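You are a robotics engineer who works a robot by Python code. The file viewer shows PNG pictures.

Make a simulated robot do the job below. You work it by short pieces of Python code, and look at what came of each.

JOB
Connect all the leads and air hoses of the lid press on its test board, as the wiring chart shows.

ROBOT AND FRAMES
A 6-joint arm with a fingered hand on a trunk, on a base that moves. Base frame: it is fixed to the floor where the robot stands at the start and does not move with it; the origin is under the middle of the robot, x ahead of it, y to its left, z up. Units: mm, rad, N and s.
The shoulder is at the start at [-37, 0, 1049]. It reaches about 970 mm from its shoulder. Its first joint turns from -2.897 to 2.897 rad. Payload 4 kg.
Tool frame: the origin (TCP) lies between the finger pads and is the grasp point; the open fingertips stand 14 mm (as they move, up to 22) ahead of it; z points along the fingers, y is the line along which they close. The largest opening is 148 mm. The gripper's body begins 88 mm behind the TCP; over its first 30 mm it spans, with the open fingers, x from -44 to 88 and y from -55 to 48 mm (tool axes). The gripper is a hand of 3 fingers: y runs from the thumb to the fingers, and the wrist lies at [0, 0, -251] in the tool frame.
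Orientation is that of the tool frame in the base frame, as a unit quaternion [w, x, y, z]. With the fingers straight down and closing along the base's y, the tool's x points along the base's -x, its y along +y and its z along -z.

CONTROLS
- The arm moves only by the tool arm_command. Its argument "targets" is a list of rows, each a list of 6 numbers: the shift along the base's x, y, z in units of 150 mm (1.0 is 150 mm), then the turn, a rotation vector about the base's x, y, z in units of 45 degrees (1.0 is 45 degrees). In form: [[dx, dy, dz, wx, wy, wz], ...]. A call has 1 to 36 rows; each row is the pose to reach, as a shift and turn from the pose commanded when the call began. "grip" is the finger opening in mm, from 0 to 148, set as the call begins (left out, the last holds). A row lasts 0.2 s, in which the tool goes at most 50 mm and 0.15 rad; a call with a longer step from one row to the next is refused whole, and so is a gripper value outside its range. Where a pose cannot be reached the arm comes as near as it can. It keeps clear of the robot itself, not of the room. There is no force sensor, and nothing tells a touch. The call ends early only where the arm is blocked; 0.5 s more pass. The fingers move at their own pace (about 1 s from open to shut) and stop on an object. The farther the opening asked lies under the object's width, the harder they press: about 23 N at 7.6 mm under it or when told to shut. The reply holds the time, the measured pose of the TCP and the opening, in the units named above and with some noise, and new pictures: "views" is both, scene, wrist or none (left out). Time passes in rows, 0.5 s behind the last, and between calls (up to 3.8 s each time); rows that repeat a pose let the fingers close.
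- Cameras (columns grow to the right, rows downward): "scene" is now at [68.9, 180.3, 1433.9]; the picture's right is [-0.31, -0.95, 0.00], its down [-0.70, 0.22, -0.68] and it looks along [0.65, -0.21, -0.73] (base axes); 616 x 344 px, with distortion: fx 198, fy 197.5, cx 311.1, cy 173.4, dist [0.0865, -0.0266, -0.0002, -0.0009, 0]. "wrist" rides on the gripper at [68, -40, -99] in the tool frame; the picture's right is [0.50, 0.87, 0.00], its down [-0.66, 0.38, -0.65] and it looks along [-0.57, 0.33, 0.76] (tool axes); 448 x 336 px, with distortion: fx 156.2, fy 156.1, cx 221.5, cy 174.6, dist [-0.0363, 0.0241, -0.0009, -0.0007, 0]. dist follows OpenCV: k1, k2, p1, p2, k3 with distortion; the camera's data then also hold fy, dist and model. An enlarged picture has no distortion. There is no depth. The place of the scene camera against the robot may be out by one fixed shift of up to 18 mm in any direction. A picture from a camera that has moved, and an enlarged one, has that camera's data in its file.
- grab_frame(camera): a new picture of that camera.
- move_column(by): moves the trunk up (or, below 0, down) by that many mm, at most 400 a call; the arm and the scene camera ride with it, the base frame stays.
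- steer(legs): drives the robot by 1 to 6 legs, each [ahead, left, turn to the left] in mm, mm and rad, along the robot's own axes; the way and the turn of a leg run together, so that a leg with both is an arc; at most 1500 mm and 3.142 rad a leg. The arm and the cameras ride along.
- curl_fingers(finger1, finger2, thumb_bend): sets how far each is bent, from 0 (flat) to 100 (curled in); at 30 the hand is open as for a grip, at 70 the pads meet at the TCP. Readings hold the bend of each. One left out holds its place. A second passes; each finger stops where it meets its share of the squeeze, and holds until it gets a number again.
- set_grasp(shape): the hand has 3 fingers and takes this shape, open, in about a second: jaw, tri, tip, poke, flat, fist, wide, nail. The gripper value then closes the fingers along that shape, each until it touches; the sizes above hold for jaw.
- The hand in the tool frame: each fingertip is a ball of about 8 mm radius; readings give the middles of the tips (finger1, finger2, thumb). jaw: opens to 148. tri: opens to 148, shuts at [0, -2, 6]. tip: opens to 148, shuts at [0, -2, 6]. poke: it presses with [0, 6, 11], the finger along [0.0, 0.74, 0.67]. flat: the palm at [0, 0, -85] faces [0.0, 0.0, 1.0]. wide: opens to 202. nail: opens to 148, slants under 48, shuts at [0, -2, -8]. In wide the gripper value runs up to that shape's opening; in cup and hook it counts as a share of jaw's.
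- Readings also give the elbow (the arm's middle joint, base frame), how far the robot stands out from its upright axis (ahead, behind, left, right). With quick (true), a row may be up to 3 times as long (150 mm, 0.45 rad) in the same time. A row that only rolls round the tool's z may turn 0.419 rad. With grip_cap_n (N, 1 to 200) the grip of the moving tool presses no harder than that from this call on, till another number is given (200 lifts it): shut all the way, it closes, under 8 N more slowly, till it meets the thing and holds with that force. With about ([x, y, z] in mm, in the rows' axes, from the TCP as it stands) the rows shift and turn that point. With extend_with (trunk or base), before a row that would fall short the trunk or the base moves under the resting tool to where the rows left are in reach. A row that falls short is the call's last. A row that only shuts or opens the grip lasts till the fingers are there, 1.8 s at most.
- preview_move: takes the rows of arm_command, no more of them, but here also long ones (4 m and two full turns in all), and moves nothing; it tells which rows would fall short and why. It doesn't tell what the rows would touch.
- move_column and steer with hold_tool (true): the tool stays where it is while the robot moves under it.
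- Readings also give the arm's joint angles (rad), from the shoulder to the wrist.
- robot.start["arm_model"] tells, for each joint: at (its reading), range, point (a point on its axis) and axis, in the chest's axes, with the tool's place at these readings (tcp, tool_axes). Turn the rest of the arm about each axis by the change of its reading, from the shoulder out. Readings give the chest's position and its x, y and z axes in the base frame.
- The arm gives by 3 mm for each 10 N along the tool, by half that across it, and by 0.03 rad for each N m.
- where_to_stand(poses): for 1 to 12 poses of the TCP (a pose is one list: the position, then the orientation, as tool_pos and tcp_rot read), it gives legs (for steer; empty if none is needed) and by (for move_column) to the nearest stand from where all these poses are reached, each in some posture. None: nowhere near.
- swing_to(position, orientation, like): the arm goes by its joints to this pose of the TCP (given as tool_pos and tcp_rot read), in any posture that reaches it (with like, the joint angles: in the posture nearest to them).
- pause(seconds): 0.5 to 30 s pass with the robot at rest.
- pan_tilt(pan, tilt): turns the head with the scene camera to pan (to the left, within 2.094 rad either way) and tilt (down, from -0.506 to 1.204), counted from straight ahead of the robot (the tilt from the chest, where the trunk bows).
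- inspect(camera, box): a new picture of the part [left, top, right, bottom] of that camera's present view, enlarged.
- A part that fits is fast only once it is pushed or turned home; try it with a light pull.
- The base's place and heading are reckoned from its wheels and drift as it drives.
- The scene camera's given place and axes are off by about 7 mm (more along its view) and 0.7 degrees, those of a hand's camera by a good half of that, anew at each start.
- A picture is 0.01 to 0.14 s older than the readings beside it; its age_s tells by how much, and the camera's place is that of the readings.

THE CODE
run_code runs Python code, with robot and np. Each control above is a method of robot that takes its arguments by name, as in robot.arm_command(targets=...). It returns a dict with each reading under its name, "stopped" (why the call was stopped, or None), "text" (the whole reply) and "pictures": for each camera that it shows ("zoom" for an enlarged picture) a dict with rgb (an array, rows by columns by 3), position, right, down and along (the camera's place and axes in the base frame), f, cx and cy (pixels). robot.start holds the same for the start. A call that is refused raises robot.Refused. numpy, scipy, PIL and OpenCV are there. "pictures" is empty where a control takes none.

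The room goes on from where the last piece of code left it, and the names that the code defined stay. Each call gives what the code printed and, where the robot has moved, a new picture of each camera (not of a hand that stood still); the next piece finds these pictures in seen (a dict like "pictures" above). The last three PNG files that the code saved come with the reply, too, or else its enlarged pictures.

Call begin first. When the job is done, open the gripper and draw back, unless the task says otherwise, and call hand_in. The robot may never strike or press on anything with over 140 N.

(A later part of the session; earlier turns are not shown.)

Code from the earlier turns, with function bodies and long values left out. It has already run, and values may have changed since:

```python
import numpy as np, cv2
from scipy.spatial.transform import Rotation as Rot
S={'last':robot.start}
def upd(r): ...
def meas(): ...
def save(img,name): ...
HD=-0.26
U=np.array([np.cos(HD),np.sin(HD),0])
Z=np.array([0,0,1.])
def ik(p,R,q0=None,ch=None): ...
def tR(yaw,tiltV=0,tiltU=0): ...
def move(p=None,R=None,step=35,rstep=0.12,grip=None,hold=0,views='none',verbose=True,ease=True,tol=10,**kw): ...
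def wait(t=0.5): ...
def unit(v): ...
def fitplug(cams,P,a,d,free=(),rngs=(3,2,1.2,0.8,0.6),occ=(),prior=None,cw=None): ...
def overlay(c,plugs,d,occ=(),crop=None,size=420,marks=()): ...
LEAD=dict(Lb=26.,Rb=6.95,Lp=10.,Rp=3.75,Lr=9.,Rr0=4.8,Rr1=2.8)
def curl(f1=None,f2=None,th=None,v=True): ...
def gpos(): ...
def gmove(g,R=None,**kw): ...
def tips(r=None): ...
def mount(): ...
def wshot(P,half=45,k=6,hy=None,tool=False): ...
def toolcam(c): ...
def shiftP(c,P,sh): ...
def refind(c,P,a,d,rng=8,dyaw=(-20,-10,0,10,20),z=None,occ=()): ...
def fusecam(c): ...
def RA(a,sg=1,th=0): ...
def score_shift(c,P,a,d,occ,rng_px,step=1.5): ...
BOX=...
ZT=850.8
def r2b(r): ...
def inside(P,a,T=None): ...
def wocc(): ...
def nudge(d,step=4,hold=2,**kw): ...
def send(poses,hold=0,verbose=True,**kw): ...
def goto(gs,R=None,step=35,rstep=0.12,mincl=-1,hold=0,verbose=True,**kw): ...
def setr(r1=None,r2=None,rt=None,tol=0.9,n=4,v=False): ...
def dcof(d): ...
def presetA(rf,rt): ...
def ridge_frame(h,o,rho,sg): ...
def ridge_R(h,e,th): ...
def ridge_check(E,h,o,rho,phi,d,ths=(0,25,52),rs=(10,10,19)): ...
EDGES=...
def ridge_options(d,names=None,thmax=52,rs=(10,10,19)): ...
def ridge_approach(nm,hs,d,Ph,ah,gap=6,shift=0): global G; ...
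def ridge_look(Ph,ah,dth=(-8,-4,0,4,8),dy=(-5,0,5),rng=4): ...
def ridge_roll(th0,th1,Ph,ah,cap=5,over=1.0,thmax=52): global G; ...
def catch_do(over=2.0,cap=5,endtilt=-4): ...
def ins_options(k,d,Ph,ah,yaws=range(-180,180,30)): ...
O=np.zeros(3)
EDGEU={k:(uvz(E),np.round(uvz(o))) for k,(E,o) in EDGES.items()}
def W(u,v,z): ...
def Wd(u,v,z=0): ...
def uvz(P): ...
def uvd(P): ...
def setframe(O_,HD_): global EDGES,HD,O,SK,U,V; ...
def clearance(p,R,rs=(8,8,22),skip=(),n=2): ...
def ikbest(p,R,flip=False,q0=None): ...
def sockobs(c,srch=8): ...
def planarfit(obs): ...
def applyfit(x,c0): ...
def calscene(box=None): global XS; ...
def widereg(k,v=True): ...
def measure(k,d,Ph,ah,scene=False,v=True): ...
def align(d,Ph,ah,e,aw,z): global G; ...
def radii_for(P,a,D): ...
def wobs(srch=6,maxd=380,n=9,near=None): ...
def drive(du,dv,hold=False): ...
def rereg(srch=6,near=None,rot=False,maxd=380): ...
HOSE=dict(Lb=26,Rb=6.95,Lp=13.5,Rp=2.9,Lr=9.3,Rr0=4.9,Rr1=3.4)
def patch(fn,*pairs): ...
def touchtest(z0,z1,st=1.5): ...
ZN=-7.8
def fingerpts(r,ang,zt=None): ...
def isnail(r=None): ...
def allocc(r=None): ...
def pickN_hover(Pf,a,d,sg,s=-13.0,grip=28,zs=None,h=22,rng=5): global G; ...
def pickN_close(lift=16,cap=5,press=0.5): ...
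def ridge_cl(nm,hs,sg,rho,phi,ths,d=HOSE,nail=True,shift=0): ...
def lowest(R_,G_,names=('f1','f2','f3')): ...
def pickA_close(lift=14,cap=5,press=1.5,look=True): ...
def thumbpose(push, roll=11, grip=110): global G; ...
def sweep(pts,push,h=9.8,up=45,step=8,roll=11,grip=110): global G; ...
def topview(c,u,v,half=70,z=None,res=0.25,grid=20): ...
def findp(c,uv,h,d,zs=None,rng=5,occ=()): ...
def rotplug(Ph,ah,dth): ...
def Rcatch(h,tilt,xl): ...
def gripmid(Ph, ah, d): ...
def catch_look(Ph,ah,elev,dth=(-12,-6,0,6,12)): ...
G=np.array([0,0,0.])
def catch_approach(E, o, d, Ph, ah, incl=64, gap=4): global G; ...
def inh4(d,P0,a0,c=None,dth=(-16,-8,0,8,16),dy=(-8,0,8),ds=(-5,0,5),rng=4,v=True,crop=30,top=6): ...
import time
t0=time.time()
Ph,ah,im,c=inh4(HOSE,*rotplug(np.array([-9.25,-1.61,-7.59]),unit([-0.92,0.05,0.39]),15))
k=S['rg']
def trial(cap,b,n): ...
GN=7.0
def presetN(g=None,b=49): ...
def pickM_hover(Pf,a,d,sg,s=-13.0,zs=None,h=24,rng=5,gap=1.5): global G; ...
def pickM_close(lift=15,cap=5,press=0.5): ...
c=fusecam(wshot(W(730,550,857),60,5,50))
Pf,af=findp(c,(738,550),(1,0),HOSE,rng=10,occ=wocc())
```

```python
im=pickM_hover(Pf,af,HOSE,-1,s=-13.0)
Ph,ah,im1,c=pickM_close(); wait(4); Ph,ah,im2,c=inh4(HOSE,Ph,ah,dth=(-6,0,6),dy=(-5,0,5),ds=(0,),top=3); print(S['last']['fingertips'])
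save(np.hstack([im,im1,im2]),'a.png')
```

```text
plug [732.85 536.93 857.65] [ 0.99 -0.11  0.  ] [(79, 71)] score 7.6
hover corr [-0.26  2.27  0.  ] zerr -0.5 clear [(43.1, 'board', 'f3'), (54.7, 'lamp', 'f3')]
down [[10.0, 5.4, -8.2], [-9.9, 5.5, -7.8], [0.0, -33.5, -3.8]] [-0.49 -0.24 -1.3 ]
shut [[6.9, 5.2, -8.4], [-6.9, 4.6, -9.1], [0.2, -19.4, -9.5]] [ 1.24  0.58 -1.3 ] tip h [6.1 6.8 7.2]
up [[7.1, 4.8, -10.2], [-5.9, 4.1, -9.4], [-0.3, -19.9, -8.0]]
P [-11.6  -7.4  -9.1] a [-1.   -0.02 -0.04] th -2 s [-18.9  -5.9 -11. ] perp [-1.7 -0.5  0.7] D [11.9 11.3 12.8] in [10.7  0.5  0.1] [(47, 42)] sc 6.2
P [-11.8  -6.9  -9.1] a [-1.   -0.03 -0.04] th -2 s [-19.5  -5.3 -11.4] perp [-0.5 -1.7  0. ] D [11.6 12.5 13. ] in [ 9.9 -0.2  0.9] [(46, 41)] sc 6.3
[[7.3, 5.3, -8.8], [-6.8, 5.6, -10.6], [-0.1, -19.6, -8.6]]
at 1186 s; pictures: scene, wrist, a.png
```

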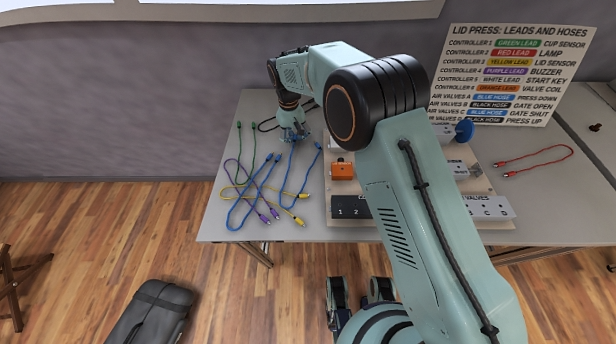

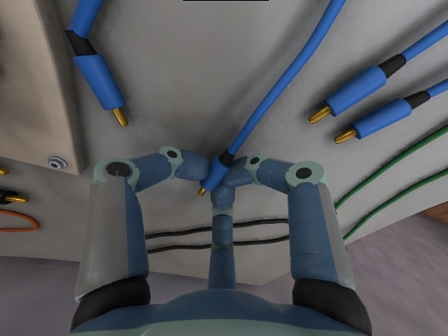

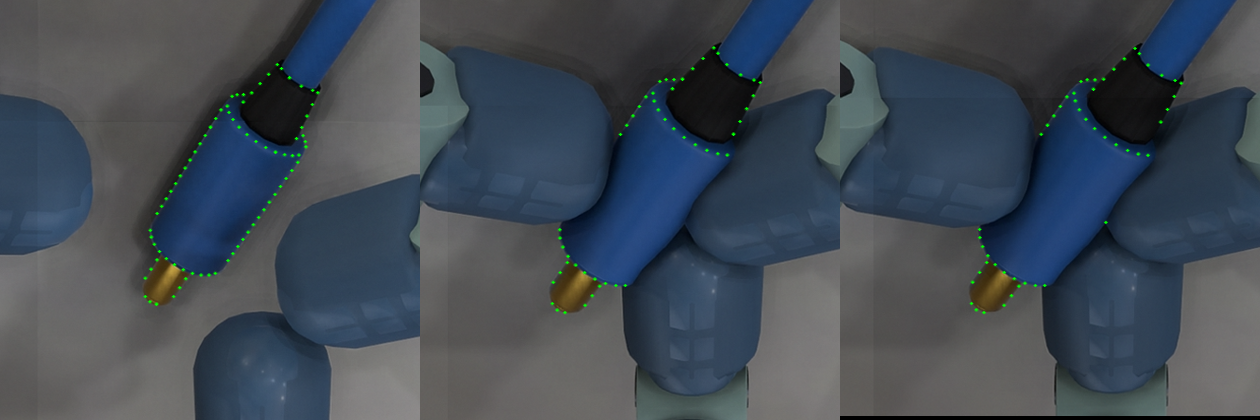

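```python
patch(ridge_look,("inh3(d,Ph,ah,c=c,dth=dth,dy=dy,rng=rng)","inh4(d,Ph,ah,c=c,dth=dth,dy=dy,rng=rng,ds=(-3,3),top=5)"),(",'inside',inside(Ph,ah)",""))
patch(catch_look,("inh3(k['d'],G-k['s']*a0,a0,dth=dth,dy=(-6,0,6),rng=5)","inh4(k['d'],G-k['s']*a0,a0,dth=dth,dy=(-6,0,6),rng=4)"),("'inside',inside(Ph,ah),",""))
Ph,ah,im0=ridge_approach('lampL',-1,HOSE,Ph,ah); ims=[im0]
if S['score']>4:
    Ph,ah,im1=ridge_roll(0,24,Ph,ah,cap=5,thmax=48,over=0.3); ims.append(im1)
    if S['score']>3.5:
        Ph,ah,im2=ridge_roll(24,48,Ph,ah,cap=5,thmax=48,over=0.3); ims.append(im2); print(meas()[0]-S['p'])
save(np.hstack(ims),'a.png')
```

```text
at [764.4 241.4 889.7] err [ 0.89 -0.97 -3.17] rerr [ 0. -0. -0.] grip 12.2 t 1191.9
P [-12.2  -8.2  -8.5] a [-0.99 -0.04 -0.1 ] th -6 s [-19.9  -7.1 -12.4] perp [-2.1 -1.1  0.2] D [12.9 12.2 13.3] in [10.1  1.  -0.5] [(45, 41)] sc 6.3
   axis vs seat: along normal 2.1, across -1.0; axis err n 4.2 deg, across 4.3 deg [[7.3, 5.3, -8.8], [-5.5, 4.2, -9.0], [0.7, -21.0, -7.1]]
P [-12.   -8.3  -4.6] a [-0.97 -0.04  0.25] th 14 s [-20.4  -6.4 -12.4] perp [ 0.8 -3.1 -1.5] D [11.3 12.1 12.3] in [11.3 -0.3  2.3] [(39, 32)] sc 5.1
   axis vs seat: along normal 0.5, across 1.3; axis err n 8.4 deg, across 5.5 deg [[7.5, 3.8, -8.8], [-7.0, 3.7, -9.1], [0.0, -20.0, -9.2]]
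P [-10.   -8.2  -2.6] a [-0.84  0.02  0.55] th 33 s [-17.8  -6.2 -12.2] perp [ 4.5 -3.3  0.7] D [13.1 13.3 11.8] in [12.6  2.5  1.2] [(38, 36)] sc 5.4
   axis vs seat: along normal 1.5, across 3.7; axis err n 13.8 deg, across 4.0 deg [[7.5, 3.8, -8.8], [-6.4, 4.6, -8.9], [0.3, -20.2, -8.6]]
[ 1.11 -0.14 -1.29]
at 1207 s; pictures: scene, wrist, a.png
```

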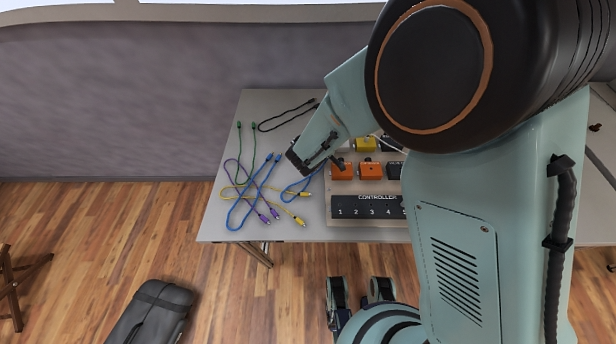

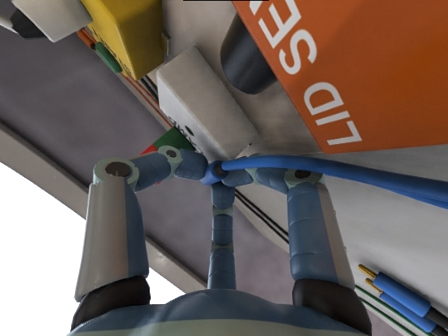

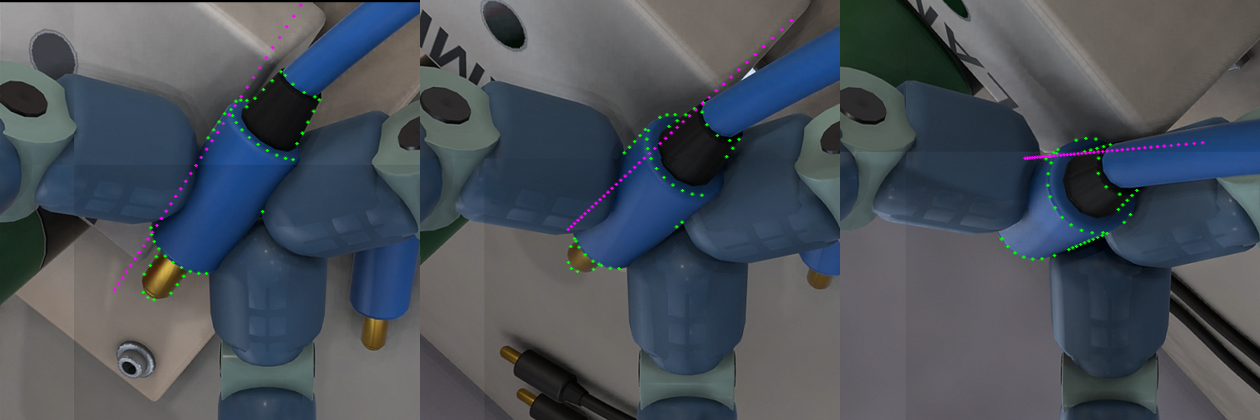

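```python
def leave_ridge():
    k=S['rg']; nudge(k['nrm']*14,step=5,hold=0); gmove(gpos()+k['o']*10+[0,0,18],RA(k['h'],S['sg']),step=15,rstep=0.14,verbose=False)
def catch_do(Ph,ah,endtilt=-8,over=1.5):
    global G
    k=S['ck']; d=k['d']; hz2=max(k['hz'],-k['s']+4); g1=k['E']+k['o']*(d['Rp']-0.5)
    gmove(g1+k['o']*3+k['hz']*Z,step=3,verbose=False)
    gmove(g1+hz2*Z,Rcatch(k['h'],20,k['xl']),step=2,rstep=0.07,hold=1,verbose=False)
    Ph,ah,im1=catch_look(Ph,ah,62); ims=[im1]
    if S['score']>3.5 and S['th']>45:
        k['s']=gripmid(Ph,ah,d); G=Ph+k['s']*ah; hz2=max(hz2,-k['s']+4); g2=k['E']+k['o']*(d['Rp']-over)+hz2*Z
        gmove(g2,Rcatch(k['h'],endtilt,k['xl']),step=2,rstep=0.07,hold=1,verbose=False)
        Ph,ah,im2=catch_look(Ph,ah,86); ims.append(im2)
    return Ph,ah,ims
leave_ridge(); catch_approach(W(652.7,404,894.5),-U,HOSE,Ph,ah)
Ph,ah,im0=catch_look(Ph,ah,np.degrees(np.arcsin(ah[2])),dth=(-6,0,6)); ims=[im0]
if S['score']>4:
    Ph,ah,i2=catch_do(Ph,ah); ims+=i2
save(np.hstack(ims),'a.png')
```

```text
catch: s -12.2 tilt 31 height 15.2 tip depth 7.9 (2.0, 'lamp', 'f2')
P [-11.6  -7.7  -4.1] a [-0.89  0.12  0.44] th 26 s [-17.7  -5.8 -14.1] perp [ 4.2 -2.7  1.2] D [14.4 12.7 10.9] in [12.7  2.5  0.6] [(29, 27)] sc 3.4
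   elev 26 [[7.5, 3.8, -8.8], [-6.3, 3.9, -9.7], [0.3, -20.2, -8.6]] give [ 1.13 -0.03 -1.82]
at 1217 s; pictures: scene, wrist, a.png
```

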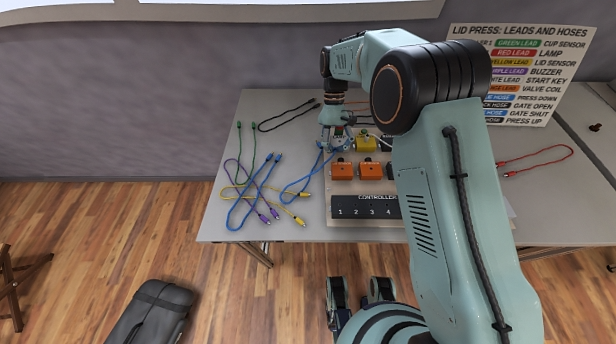

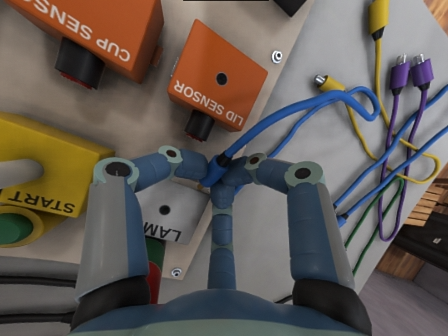

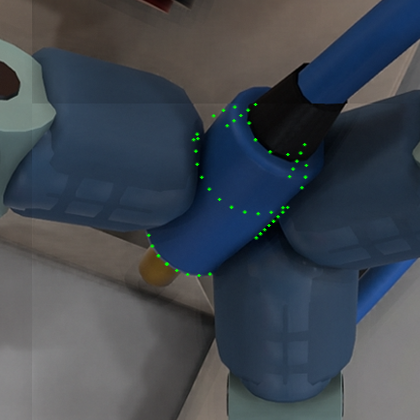

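```python
Ph,ah,im,c=inh4(HOSE,*rotplug(Ph,ah,-18),dth=(-8,0,8),dy=(-8,0),ds=(0,)); save(im,'a.png')
d=HOSE; s=gripmid(Ph,ah,d); Gt=Ph+s*ah; xl=unit(ah*[1,1,0]); T=np.array(S['last']['fingertips']); rs=np.hypot(T[:,0],T[:,1]); b=BOX['lamp']
for tilt in (35,45,55):
    for inset in (5,8,30):
        E=W(b[0],b[3]-inset,b[4]); R_=Rcatch(U,tilt,xl); tip=R_@(Ph+d['Lp']*ah-Gt); back=tip@U+d['Rp']+4
        f=lambda hz:min(clearance(E-U*x+hz*Z-R_@Gt,R_,rs,n=1)[0] for x in (back,back/2,d['Rp']+3)); hz=10
        while f(hz)[0]<1.5 and hz<30: hz+=0.5
        print(tilt,inset,'hz',hz,'eng %.1f'%(-tip[2]-hz),f(hz),round(ikbest(E+hz*Z-R_@Gt,R_)[2],2))
```

```text
P [-13.9  -7.6  -3. ] a [-0.99 -0.03  0.1 ] th 6 s [-22.3  -8.6 -14.3] perp [-3.5 -5.9 -4.1] D [11.3 12.6 13.7] in [ 9.7 -3.8  5. ] [(41, 33)] sc 5.6
35 5 hz 10 eng 8.6 (3.3, 'lamp', 'f2') 0.23
35 8 hz 10 eng 8.6 (1.6, 'lamp', 'f2') 0.23
35 30 hz 15.0 eng 3.6 (1.7, 'lamp', 'f2') 0.24
45 5 hz 14.5 eng 7.5 (1.6, 'tower', 'f3') -0.06
45 8 hz 14.5 eng 7.5 (1.6, 'tower', 'f3') -0.06
45 30 hz 24.0 eng -2.0 (1.7, 'tower', 'body') -0.05
55 5 hz 30.0 eng -5.2 (0.5, 'tower', 'f3') -0.39
55 8 hz 30.0 eng -5.2 (0.5, 'tower', 'f3') -0.4
55 30 hz 30.0 eng -5.2 (-5.9, 'tower', 'body') -0.41
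at 1217 s; pictures: a.png
```

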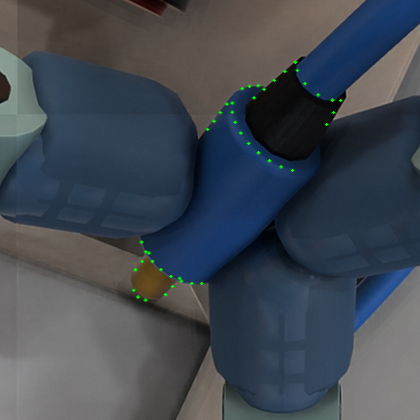

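```python
gmove(gpos()+Wd(0,6,12),RA(U,-1),step=10,rstep=0.14,verbose=False)
Ph,ah,im0=ridge_approach('lampL',-1,HOSE,Ph,ah); ims=[im0]
if S['score']>4:
    Ph,ah,im1=ridge_roll(0,26,Ph,ah,cap=5,thmax=50,over=1.5); ims.append(im1)
    if S['score']>3.5:
        Ph,ah,im2=ridge_roll(26,50,Ph,ah,cap=5,thmax=50,over=1.5); ims.append(im2); print(meas()[0]-S['p'])
save(np.hstack(ims),'a.png')
```

```text
at [764.3 243.2 895.2] err [-0.34 -1.16 -1.26] rerr [ 0. -0.  0.] grip 11.9 t 1224.6
P [-13.1  -8.5  -3.9] a [-1.   -0.09 -0.  ] th -0 s [-20.1  -8.1 -12.2] perp [-5.1 -5.  -4.8] D [12.8 14.2 14.1] in [ 5.5  4.9 -4.9] [(46, 40)] sc 5.8
   axis vs seat: along normal 3.6, across -0.1; axis err n -1.4 deg, across 5.0 deg [[5.8, 5.1, -8.9], [-6.2, 5.5, -8.9], [0.3, -20.6, -8.6]]
P [-14.8  -6.5   4.2] a [-0.92 -0.05  0.4 ] th 24 s [-24.6 -13.7 -18.3] perp [-3.2 -8.6 -5.2] D [11.1 14.2 15.1] in [10.1 -4.   7. ] [(33, 30)] sc 5.1
   axis vs seat: along normal -2.1, across -1.6; axis err n 1.3 deg, across 3.7 deg [[6.0, 5.3, -8.3], [-6.2, 5.5, -8.9], [0.5, -19.8, -8.1]]
P [-8.2 -7.9  2.7] a [-0.63 -0.04  0.78] th 51 s [-18.  -10.7 -12.7] perp [ 4.1 -5.8 -0.8] D [13.2 14.2 12.8] in [12.7  1.6  3.2] [(59, 53)] sc 5.8
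   axis vs seat: along normal 0.0, across 1.4; axis err n -1.4 deg, across 1.7 deg [[6.0, 5.3, -8.3], [-6.2, 5.5, -8.9], [-0.6, -20.2, -8.0]]
[ 1.48 -0.5   0.67]
at 1235 s; pictures: scene, wrist, a.png
```

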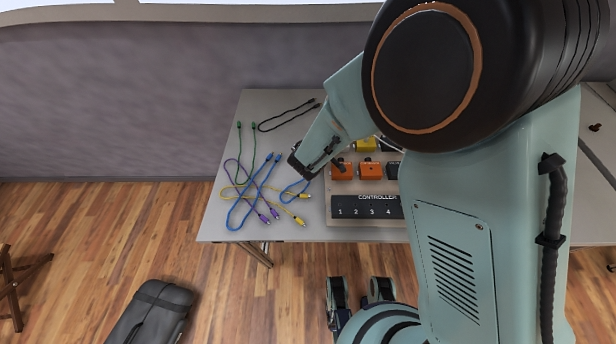

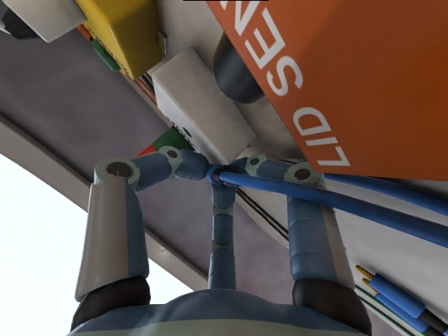

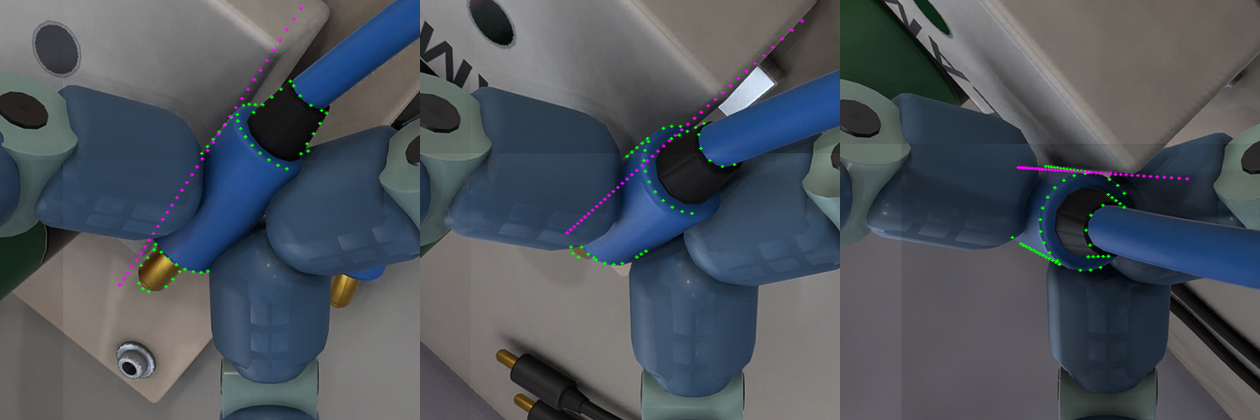

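```python
def look(d,Ph,ah,**kw):
    Ph,ah,im,c=inh4(d,Ph,ah,**dict(dict(dth=(-10,0,10),dy=(-6,0,6),ds=(-4,0,4),top=5),**kw)); print('   tips',S['last']['fingertips']); return Ph,ah,im
r=move(grip=0,grip_cap_n=14,hold=4,verbose=False); print(r['fingertips'])
nudge(S['rg']['nrm']*14,step=5,hold=1)
Ph,ah,im1=look(HOSE,Ph,ah)
gmove(gpos()+S['rg']['o']*10+[0,0,18],Rcatch(U,-15,unit(ah*[1,1,0])),step=15,rstep=0.14,hold=1,verbose=False)
Ph,ah,im2=look(HOSE,Ph,ah)
save(np.hstack([im1,im2]),'a.png')
```

```text
[[6.0, 5.3, -8.3], [-6.2, 5.5, -8.9], [-0.6, -20.2, -8.0]]
P [-7.  -8.7  3.4] a [-0.59 -0.08  0.8 ] th 54 s [-18.2 -12.3 -13.2] perp [ 3.5 -5.2 -1.3] D [13.1 14.3 11.2] in [12.8  0.9  3. ] [(51, 46)] sc 6.2
   tips [[6.0, 5.3, -8.3], [-4.5, 5.5, -8.7], [0.3, -18.8, -8.7]]
P [-7.  -8.6  3.5] a [-0.61 -0.08  0.79] th 52 s [-18.3 -12.2 -12.7] perp [ 3.  -5.5 -1.5] D [12.9 14.3 10.8] in [12.7  0.6  3.3] [(45, 36)] sc 6.2
   tips [[6.0, 5.3, -8.3], [-4.5, 5.5, -8.7], [0.1, -18.3, -8.1]]
at 1242 s; pictures: scene, wrist, a.png
```

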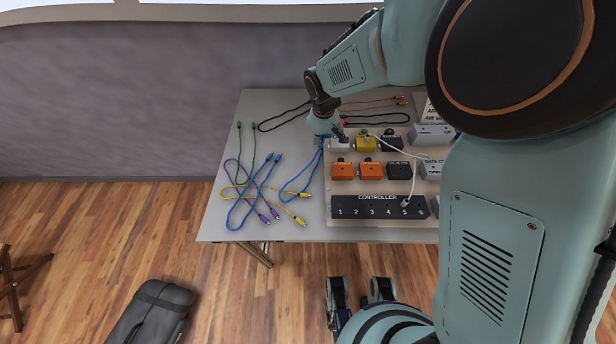

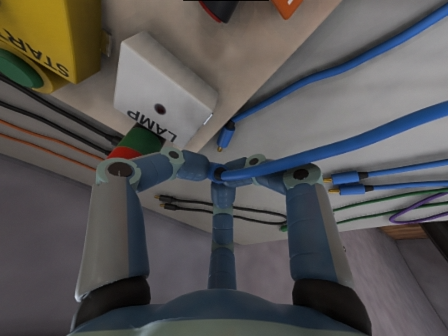

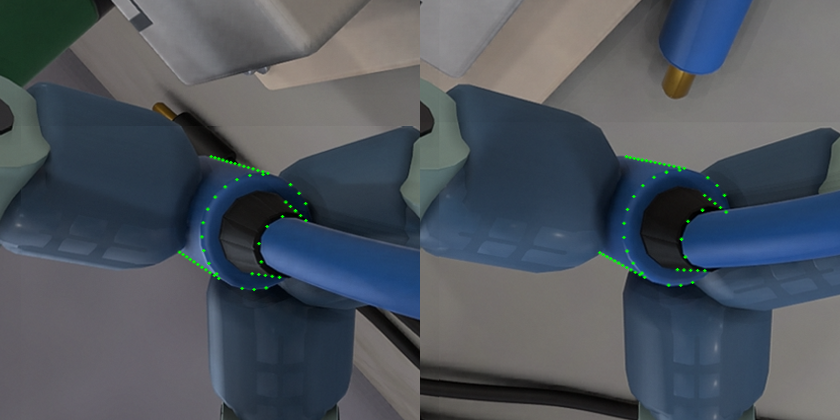

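```python
xl=unit(ah*[1,1,0]); G=Ph-13*ah
goto([W(690,470,925),W(700,500,910)],Rcatch(U,-42,xl),step=15,rstep=0.12)
r=move(grip=10.5,hold=5,verbose=False); print(r['fingertips'],r['grip_width'])
Ph,ah,im1=look(HOSE,Ph+[0,3,0],ah)
save(im1,'a.png')
```

```text
at [700. 500. 910.] err [ 0.21 -0.59 -0.1 ] grip 8.6 q [-0.53  0.4   0.    1.95 -1.69  0.41  0.35]
[[10.3, 6.3, -8.6], [-10.7, 7.5, -8.8], [0.0, -12.8, -7.6]] 9.8
P [-4.8 -8.3  1.5] a [-0.61  0.04  0.79] th 52 s [-16.6  -3.9 -10.3] perp [  5.8 -11.   -1.8] D [16.3 19.4  4.4] in [15.5 -0.2  3.3] [(22, 17)] sc 3.0
   tips [[10.3, 6.3, -8.6], [-10.7, 7.5, -8.8], [0.0, -12.8, -7.6]]
at 1246 s; pictures: scene, wrist, a.png
```

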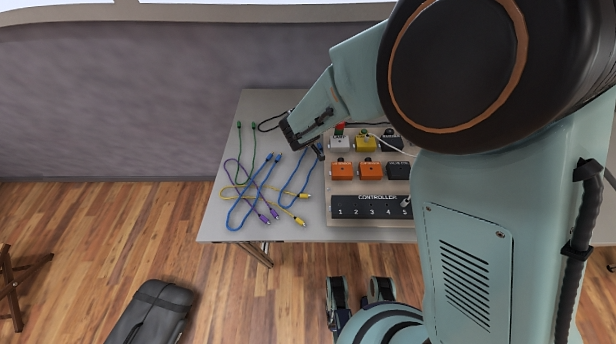

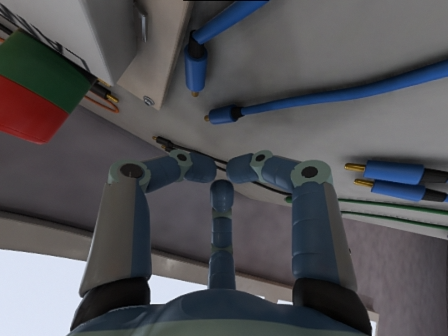

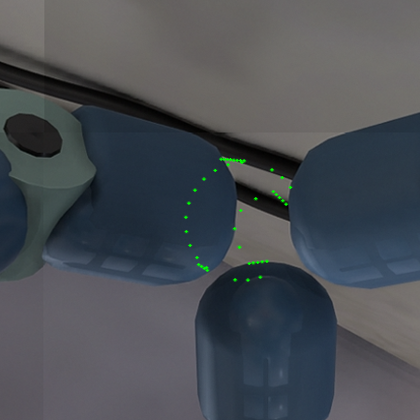

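```python
G=np.zeros(3); goto([W(700,510,925)],tR(-20),step=20); presetN()
c=fusecam(wshot(W(720,490,857),80,5,60)); save(topview(c,715,495,half=75,res=0.27),'b.png')
```

```text
at [700. 510. 925.] err [ 0.76  0.07 -0.4 ] grip 10.0 q [-0.42  0.59  0.    1.27 -0.08  1.11 -1.03]
preset [[10.0, 6.1, -8.1], [-9.6, 5.6, -7.7], [-0.5, -34.1, -1.4]]
at 1252 s; pictures: scene, wrist, b.png
```

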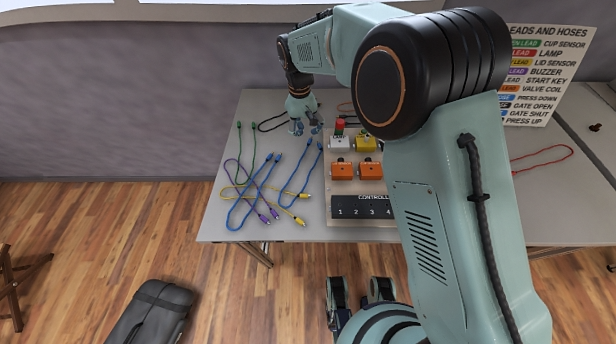

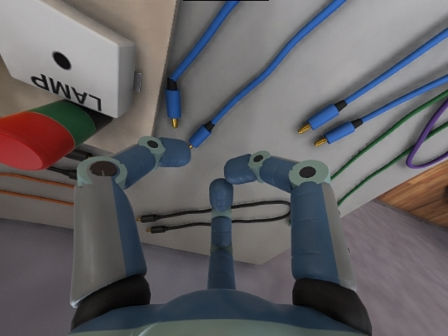

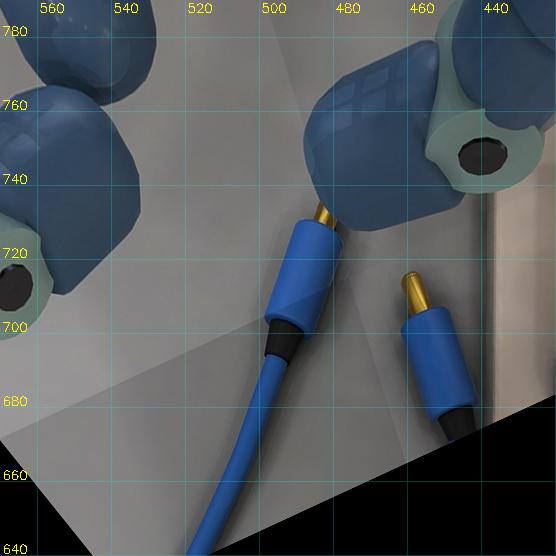

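```python
for nm in ('lid','cup','coil'):
    b=BOX[nm]; EDGEU[nm+'F']=((b[0],(b[2]+b[3])/2,b[4]),(-1,0,0))
EDGEU['ctrlB']=((470,380,899.6),(1,0,0)); EDGEU['lampF']=((652.7,400,894.5),(-1,0,0)); setframe(O,HD)
def ridge_options(sgs=(1,-1),names=None,thmax=50,rho=24,shift=0,d=LEAD):
    Gt=np.array([0,-7.5,-8.5]); sg0=S['sg']
    for sg in sgs:
        S['sg']=sg
        for nm,(E,o) in EDGES.items():
            if names and nm not in names: continue
            for hs in (1,-1):
                h=hs*np.cross(Z,o)
                if np.cross(-Z,sg*h)@o<0: continue
                e,y=ridge_frame(h,o,rho,sg); C=E+shift*h+(d['Rb']-1.5)*unit(Z+o); Rv=RA(h,sg); q,e_,m=ikbest(C+40*Z-Rv@Gt,Rv); j7=q[6]; worst=m if e_<2e-3 else -9; j6=9; cl=(99,)
                seq=[(ridge_R(h,ridge_frame(h,o,rho*t,1)[0],0),C+(1-t)*40*Z) for t in (0.33,0.66,1)]+[(ridge_R(h,e,th),C) for th in np.linspace(0,thmax,6)[1:]]
                for R_,c_ in seq:
                    p=c_-R_@Gt; q,e_,m=ik(p,R_,q); worst=min(worst,m if e_<2e-3 else -9); j6=min(j6,abs(q[5]))
                    cl=min(cl,clearance(p,R_,(8,8,20),n=1)[0])
                if worst>0.02 and cl[0]>-1: print('sg',sg,nm,'hs',hs,'heading',uvd(h)[:2].round(0),'margin %.2f j6 %.2f j7 %.1f'%(worst,j6,j7),cl)
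    S['sg']=sg0
ridge_options()
Pf,af=findp(c,(727,484),(0.94,-0.33),HOSE,occ=wocc())
```

```text
sg 1 valvesR hs 1 heading [1. 0.] margin 0.42 j6 0.98 j7 0.6 (1.0, 'valves', 'f3')
sg 1 valvesB hs 1 heading [0. 1.] margin 0.19 j6 0.95 j7 -0.8 (1.0, 'valves', 'f3')
sg 1 ctrlL hs 1 heading [-1. -0.] margin 0.29 j6 0.81 j7 -1.0 (1.0, 'ctrl', 'f3')
sg 1 lidL hs 1 heading [-1. -0.] margin 0.08 j6 0.90 j7 -1.2 (1.0, 'lid', 'f3')
sg 1 gateF hs 1 heading [-0. -1.] margin 0.13 j6 0.12 j7 2.6 (1.0, 'gate', 'f3')
sg 1 ctrlB hs 1 heading [0. 1.] margin 0.34 j6 0.87 j7 0.4 (1.0, 'ctrl', 'f3')
sg 1 lampF hs 1 heading [-0. -1.] margin 0.14 j6 0.29 j7 -2.9 (1.0, 'lamp', 'f3')
sg -1 valvesR hs -1 heading [-1. -0.] margin 0.20 j6 0.98 j7 0.6 (0.2, 'gplate', 'cam')
sg -1 valvesF hs -1 heading [0. 1.] margin 0.18 j6 0.59 j7 2.1 (1.0, 'valves', 'f3')
sg -1 valvesB hs -1 heading [-0. -1.] margin 0.45 j6 0.95 j7 -0.8 (1.0, 'valves', 'f3')
sg -1 lampL hs -1 heading [1. 0.] margin 0.44 j6 0.72 j7 -1.3 (1.0, 'lamp', 'f3')
sg -1 gateF hs -1 heading [0. 1.] margin 0.27 j6 0.39 j7 2.6 (1.0, 'gate', 'f3')
sg -1 ctrlB hs -1 heading [-0. -1.] margin 0.34 j6 0.87 j7 0.4 (1.0, 'ctrl', 'f3')
plug [726.18 483.92 857.55] [ 0.95 -0.33  0.  ] [(74, 66)] score 7.4
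at 1252 s; pictures: none, as the robot has not moved
```

```python
def putdown(Ph,ah,uv,h,d,via=(),zs=None,grip=30):
    # plug front face to uv, heading h
    global G
    zs=ZT if zs is None else zs; G=Ph-13*ah; h=unit(Wd(h[0],h[1],0)); g=W(uv[0],uv[1],zs+9.0)-13*h; R_=RA(h,S['sg'])
    goto([W(*x) for x in via]+[g+[0,0,12]],R_,step=18,verbose=False); gmove(g,step=5,verbose=False)
    move(grip=grip,hold=3,verbose=False); nudge([0,0,32],step=12,hold=0)
    return g+13*h-[0,0,2.2],h
im=pickM_hover(Pf,af,HOSE,1,s=-13.0)
Ph,ah,im1,c=pickM_close(); ims=[im1]; assert S['score']>4
Pf,af=putdown(Ph,ah,(735,550),(1,0),HOSE); presetN()
im=pickM_hover(Pf,af,HOSE,-1,s=-13.5,rng=8); ims.append(im)
save(np.hstack(ims),'a.png')
```

```text
plug [723.16 483.44 857.65] [ 0.95 -0.32  0.  ] [(79, 67)] score 7.8
hover corr [-3.31  1.27  0.  ] zerr -1.9 clear [(8.4, 'board', 'f1'), (32.0, 'tower', 'f1')]
down [[10.0, 6.1, -8.1], [-10.5, 6.0, -7.7], [0.2, -34.0, -4.2]] [ 0.24 -0.62 -2.3 ]
shut [[7.3, 5.1, -9.7], [-7.1, 4.3, -9.5], [-0.7, -19.9, -9.5]] [-1.13 -1.52 -0.2 ] tip h [8.46 8.33 8.32]
up [[6.6, 6.1, -9.2], [-7.1, 4.3, -9.5], [0.3, -19.4, -7.7]]
P [12.2 -7.1 -7.1] a [ 1.   -0.   -0.01] th -0 s [ -5.6 -19.3 -11.8] perp [-2.1 -2.5 -0.6] D [13.3 11.5 12.4] in [ 4.8 -1.4  1.6] [(46, 44)] sc 6.1
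preset [[9.8, 6.6, -8.5], [-10.1, 4.9, -8.2], [0.4, -36.0, -1.6]]
plug [739.14 549.51 857.65] [ 1. -0.  0.] [(79, 67)] score 7.7
hover corr [2.16 0.34 0.  ] zerr -1.5 clear [(53.5, 'board', 'f3'), (67.2, 'lamp', 'f3')]
at 1284 s; pictures: scene, wrist, a.png
```

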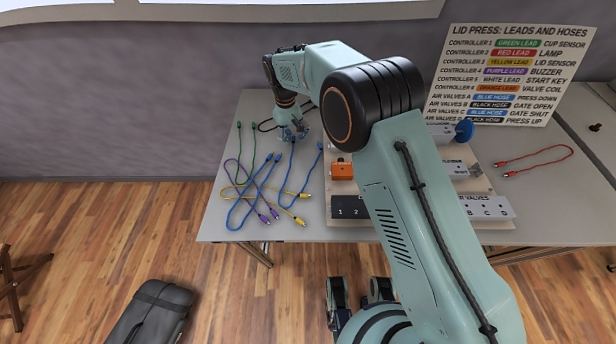

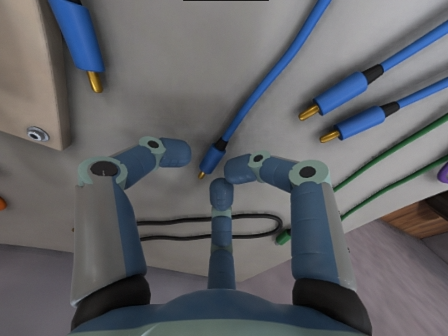

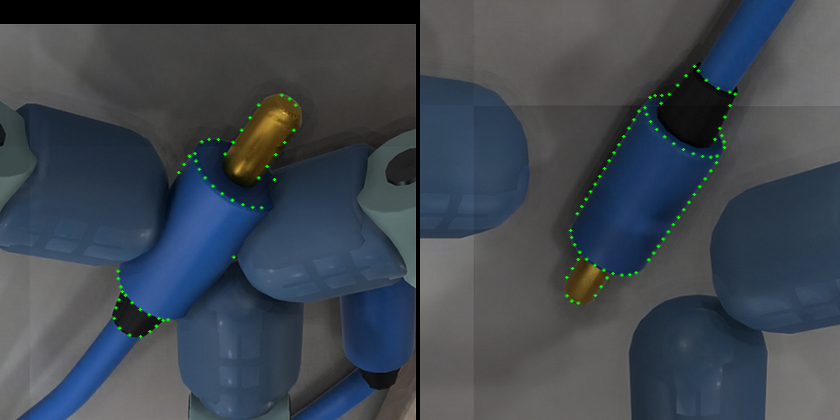

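```python
def roll(nm,hs,d,Ph,ah,cap=15,thmax=50,over=1.5,shift=0):
    Ph,ah,im0=ridge_approach(nm,hs,d,Ph,ah,shift=shift); ims=[im0]; S['ok']=False
    if S['score']>3.8:
        Ph,ah,im1=ridge_roll(0,26,Ph,ah,cap=5,thmax=thmax,over=over); ims.append(im1)
        if S['score']>3.3:
            Ph,ah,im2=ridge_roll(26,thmax,Ph,ah,cap=5,thmax=thmax,over=over); ims.append(im2); print('   give',meas()[0]-S['p'])
            if S['score']>3.5 and S['th']>38:
                move(grip=0,grip_cap_n=cap,hold=4,verbose=False); nudge(S['rg']['nrm']*14,step=5,hold=1)
                Ph,ah,im3=look(d,Ph,ah); ims.append(im3); S['ok']=S['score']>3.5
    return Ph,ah,ims
def show(ims,name='a.png',w=1500):
    im=np.hstack([cv2.resize(i,(int(i.shape[1]*420/i.shape[0]),420)) for i in ims]); f=min(1,w/im.shape[1]); save(cv2.resize(im,None,fx=f,fy=f,interpolation=cv2.INTER_AREA),name)
Ph,ah,im1,c=pickM_close(); assert S['score']>4
Ph,ah,ims=roll('lampL',-1,HOSE,Ph,ah); show(ims)
```

```text
down [[9.8, 6.6, -8.5], [-9.5, 5.7, -8.2], [-1.0, -33.6, -3.7]] [ 0.13 -1.38 -0.4 ]
shut [[7.8, 5.0, -8.6], [-6.4, 4.7, -8.6], [-0.2, -19.8, -9.3]] [-0.16 -1.73 -0.9 ] tip h [6.75 6.71 7.29]
up [[7.8, 5.0, -8.6], [-6.4, 4.7, -8.6], [0.0, -19.9, -7.9]]
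P [-14.4  -6.8  -8.4] a [-1.    0.02 -0.03] th -2 s [-21.9  -7.7 -14.6] perp [-0.9 -0.4  0. ] D [12.2 11.6 12.9] in [ 7.4  0.5 -0.2] [(46, 41)] sc 5.9
at [765.7 240.8 892.4] err [ 1.32 -2.08 -0.94] rerr [ 0.   -0.01 -0.  ] grip 12.2 t 1295.8
P [-14.8  -8.4  -8.4] a [-1.   -0.07 -0.07] th -4 s [-22.5  -9.2 -13.9] perp [-2.2 -0.8 -0.5] D [14.  12.5 12.5] in [ 8.4  1.3 -0.6] [(48, 44)] sc 6.2
   axis vs seat: along normal 3.5, across 1.1; axis err n 2.3 deg, across 5.4 deg [[6.8, 7.0, -9.1], [-6.4, 4.7, -8.6], [0.0, -19.9, -7.9]]
P [-16.1  -8.8  -2.5] a [-0.93 -0.11  0.35] th 21 s [-25.2 -12.8 -16. ] perp [ 0.9 -3.4 -0.9] D [10.1 10.7 11.9] in [10.1  0.1  2.2] [(32, 30)] sc 4.9
   axis vs seat: along normal -1.0, across -0.9; axis err n 2.9 deg, across 7.7 deg [[6.7, 3.9, -10.1], [-6.4, 2.6, -9.7], [-0.3, -18.9, -9.3]]
P [-12.7  -9.1  -3.4] a [-0.77 -0.09  0.64] th 40 s [-18.   -8.6 -11.3] perp [7.4 0.6 4.6] D [13.9 12.1 11.5] in [12.1  5.9 -2.7] [(45, 39)] sc 6.1
   axis vs seat: along normal 1.3, across 1.7; axis err n 7.4 deg, across 8.6 deg [[5.0, 4.3, -8.5], [-6.5, 3.7, -7.7], [-0.3, -18.6, -7.7]]
   give [ 0.89 -1.97 -2.5 ]
P [-13.7  -8.6  -2.9] a [-0.77 -0.09  0.63] th 39 s [-18.6  -9.7 -12.7] perp [8.3 1.9 5.4] D [12.8 10.4 10.1] in [10.3  6.6 -3.7] [(41, 36)] sc 6.1
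   tips [[5.2, 2.8, -7.7], [-5.7, 2.4, -7.0], [0.1, -16.0, -7.3]]
at 1310 s; pictures: scene, wrist, a.png
```

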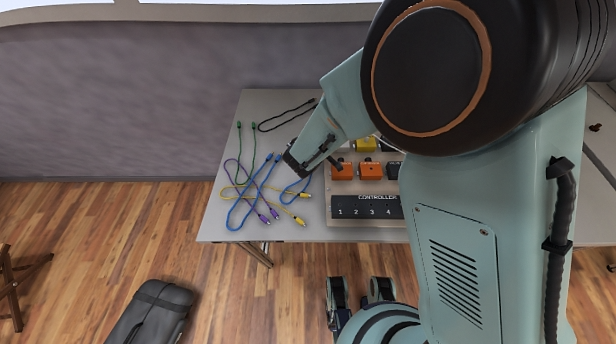

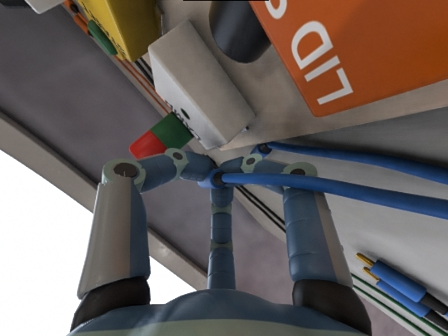

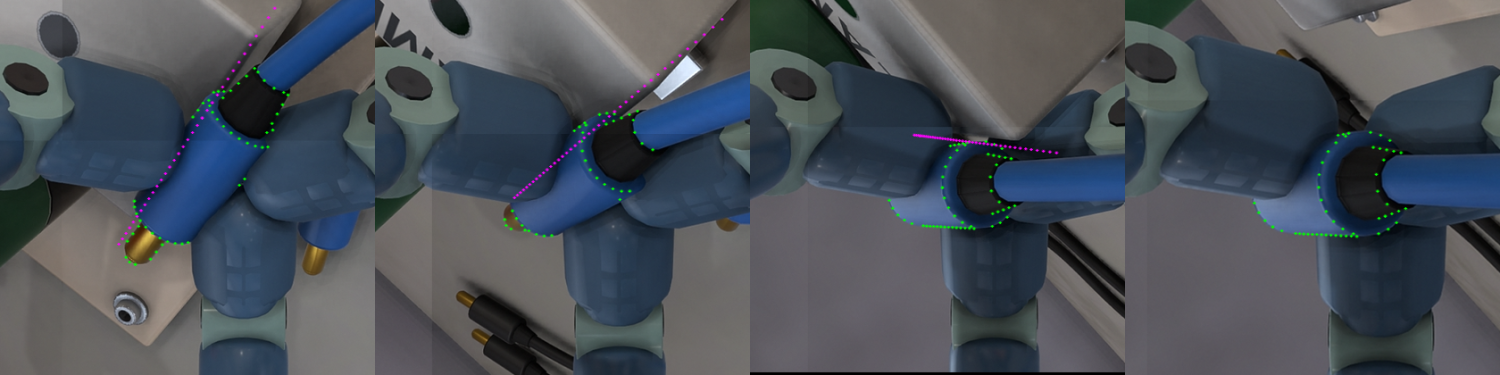

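```python
move(grip_cap_n=12,hold=1,verbose=False); gmove(gpos()+S['rg']['o']*10+[0,0,18],RA(U,-1),step=15,rstep=0.14,verbose=False)
catch_approach(W(652.7,404,894.5),-U,HOSE,Ph,ah,incl=62)
Ph,ah,im0=catch_look(Ph,ah,np.degrees(np.arcsin(ah[2])),dth=(-12,-6,0,6)); ims=[im0]
if S['score']>4 and S['th']>28:
    Ph,ah,i2=catch_do(Ph,ah); ims+=i2
show(ims)
```

```text
catch: s -13.6 tilt 23 height 16.1 tip depth 7.8 (4.8, 'lamp', 'f2')
P [-13.7  -9.7  -3.9] a [-0.8  -0.14  0.59] th 36 s [-19.  -10.6 -12.1] perp [8.2 2.  5.5] D [12.9 12.4  9.7] in [12.2  6.6 -4. ] [(47, 44)] sc 6.0
   elev 36 [[5.2, 2.8, -7.7], [-5.4, 3.9, -7.6], [0.1, -16.0, -7.3]] give [ 0.67 -1.42 -0.85]
P [-10.5  -8.5  -5.6] a [-0.39  0.07  0.92] th 67 s [-8.6 -4.2 -7.5] perp [12.1  5.9  8.3] D [13.7 14.6  8.6] in [13.3  8.6 -7.8] [(30, 20)] sc 1.9
   elev 67 [[4.2, -2.7, -9.3], [-3.0, 4.5, -8.1], [0.0, -11.5, -9.2]] give [-1.44 -0.83 -1.66]
at 1321 s; pictures: scene, wrist, a.png
```

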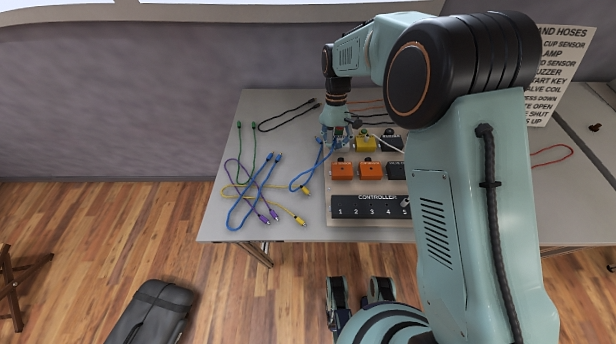

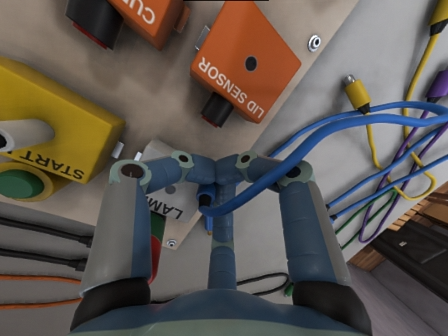

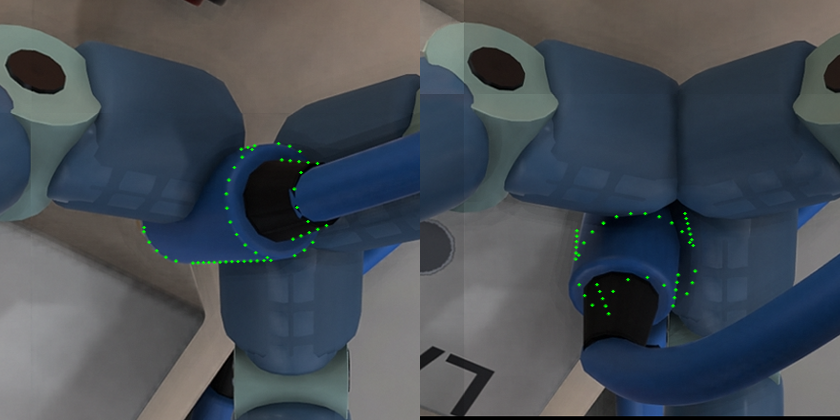

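```python
G=np.array([0,0,0.]); nudge(Wd(-10,5,25),step=8,hold=0)
gmove(W(670,490,915),RA(U,-1),step=15,rstep=0.1,hold=1,verbose=False)
c=wshot(np.array([0,0,0.]),70,4,60,tool=True); save(c['rgb'],'a.png')
```

```text
at 1325 s; pictures: scene, wrist, a.png
```

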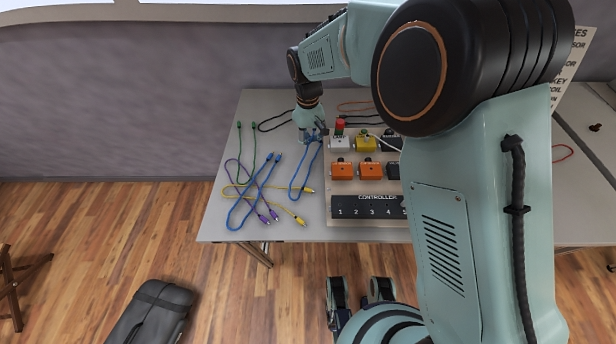

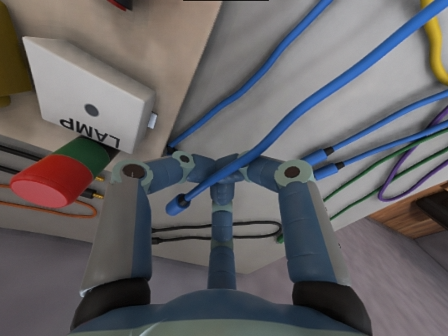

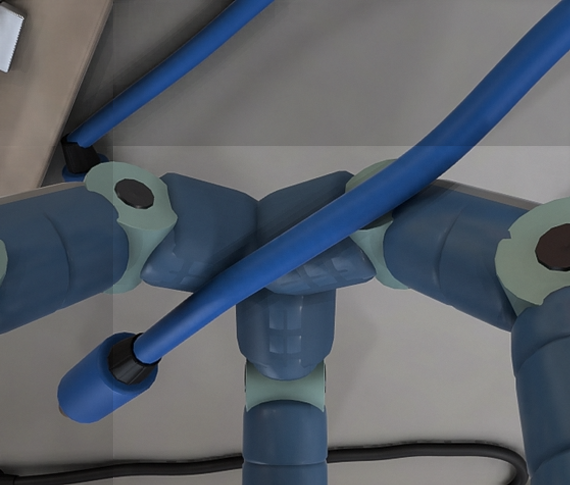

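```python
gmove(W(700,550,885),step=15,verbose=False); gmove(W(700,552,ZT+6),step=8,verbose=False)
move(grip=44,hold=4,verbose=False); nudge([0,0,60],step=15,hold=0)
GN=6.0; presetN(14,b=52)
c=fusecam(wshot(W(720,530,857),80,5,60)); save(topview(c,725,530,half=75,res=0.27),'b.png')
```

```text
preset [[13.4, 7.1, -7.5], [-12.9, 7.2, -8.1], [-0.4, -29.6, -2.9]]
at 1338 s; pictures: scene, wrist, b.png
```

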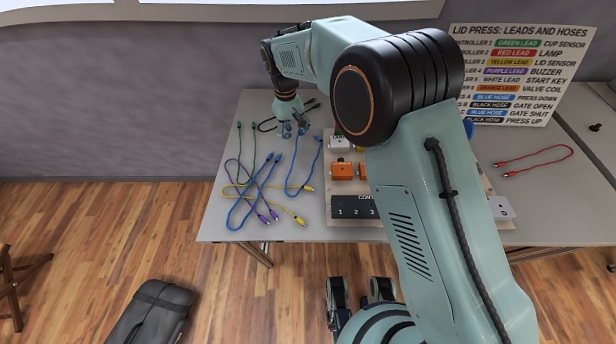

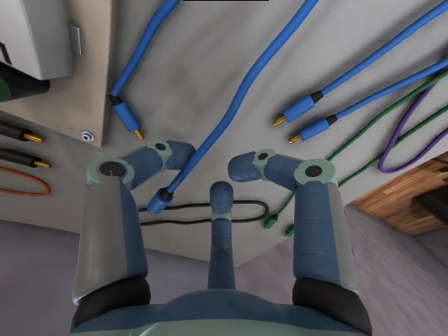

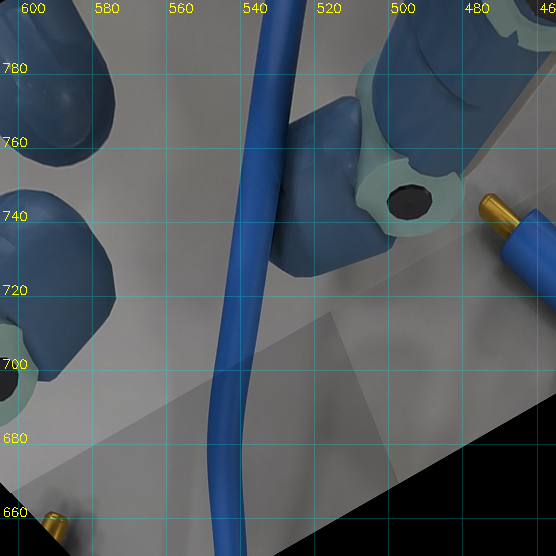

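```python
gmove(W(690,560,ZT+28),step=12,verbose=False); move(grip=100,hold=5,verbose=False); nudge(Wd(0,-12,0),step=8); nudge([0,0,45],step=15,hold=0)
presetN(14,b=52)
c=fusecam(wshot(W(730,540,857),80,5,60)); save(topview(c,735,535,half=75,res=0.27),'b.png')
```

```text
preset [[13.0, 7.4, -7.3], [-13.1, 8.2, -8.5], [-0.1, -30.2, -2.3]]
at 1352 s; pictures: scene, wrist, b.png
```

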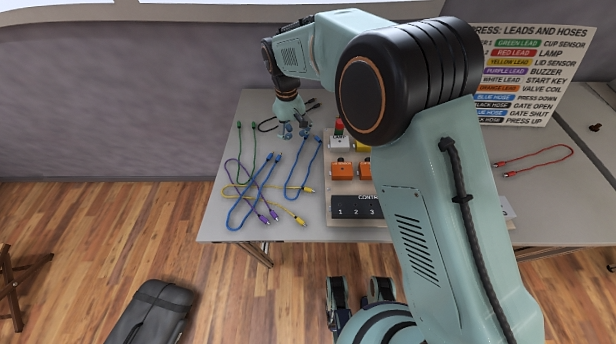

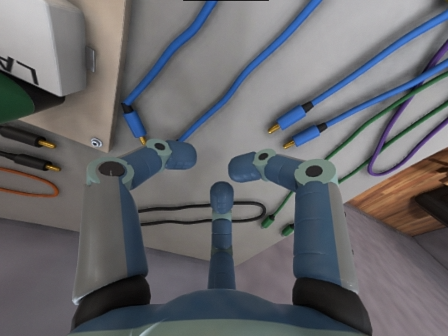

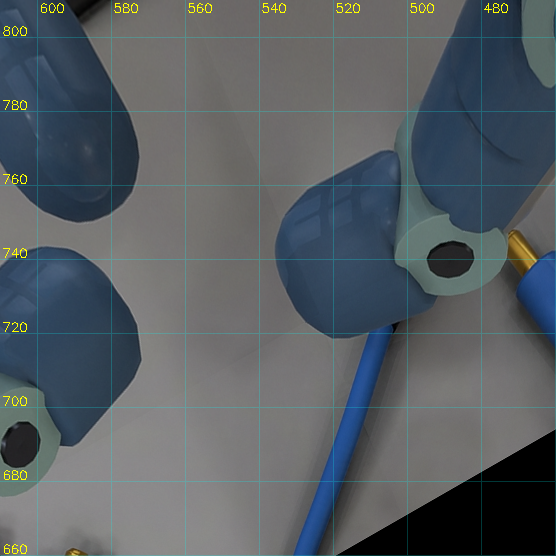

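```python
nudge(Wd(35,-45,0),step=20,hold=2)
c=fusecam(wshot(W(745,495,857),55,5,45)); Pf,af=findp(c,(755,495),(0.94,-0.33),HOSE,rng=10,occ=wocc()); assert S['score']
im=pickM_hover(Pf,af,HOSE,1,s=-13.0,gap=1.0)
Ph,ah,im1,c=pickM_close(); ims=[im,im1]; show(ims)
```

```text
plug [755.2  496.26 857.55] [ 0.95 -0.31 -0.  ] [(81, 67)] score 7.7
!! stopped None err [-5.46  4.79 16.5 ] [-0.01 -0.   -0.99]
clock: 1357.5
tool_pos: [838.7, 296.0, 890.8]
tcp_rot: [0.003, 0.71, -0.704, 0.002]
grip_width: 25.6
shape: fingers
bend: [72.0, 72.0, 42.0]
fingertips: [[13.0, 7.4, -7.3], [-13.1, 8.2, -8.5], [-0.1, -30.2, -2.3]]
joint angles: [-0.374, 0.712, 0.0, 1.138, -0.08, 1.126, -3.009]
elbow: [512.3, 255.9, 1256.9]
out of reach, approached as far as the arm can: row 18 (row 18: joint 6 at its end (1 is at the shoulder); short by 3.0 mm and 0.122 rad)
joints allow a turn about the tool's z of: [5.934, 0.0]
trunk travel left (down, up): [-199.0, 118.0]
robot x, y, heading: [234.0, 225.1, -0.26]
stands out: [643.0, 309.0, 335.0, 260.0]
chest position: [172.2, 243.2, 1051.9]
chest axes: [[0.9505, -0.2539, -0.1792], [0.2581, 0.9661, 0.0], [0.1731, -0.0463, 0.9838]]
head pan, tilt: [0.0, 0.998]
Traceback (most recent call last):
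  File "code192", line 3, in <module>
    im=pickM_hover(Pf,af,HOSE,1,s=-13.0,gap=1.0)
  File "code176", line 11, in pickM_hover
    gmove(g+[0,0,h],R_,step=18,hold=3,verbose=False)
    ~~~~~^^^^^^^^^^^^^^^^^^^^^^^^^^^^^^^^^^^^^^^^^^^
  File "code27", line 9, in gmove
    return move(np.array(g)-R@G,R,**kw)
  File "code12", line 32, in move
    raise Stop()
Stop
at 1358 s; pictures: scene, wrist, 2425_zoom.png, 2426_zoom.png, 2427_zoom.png
```

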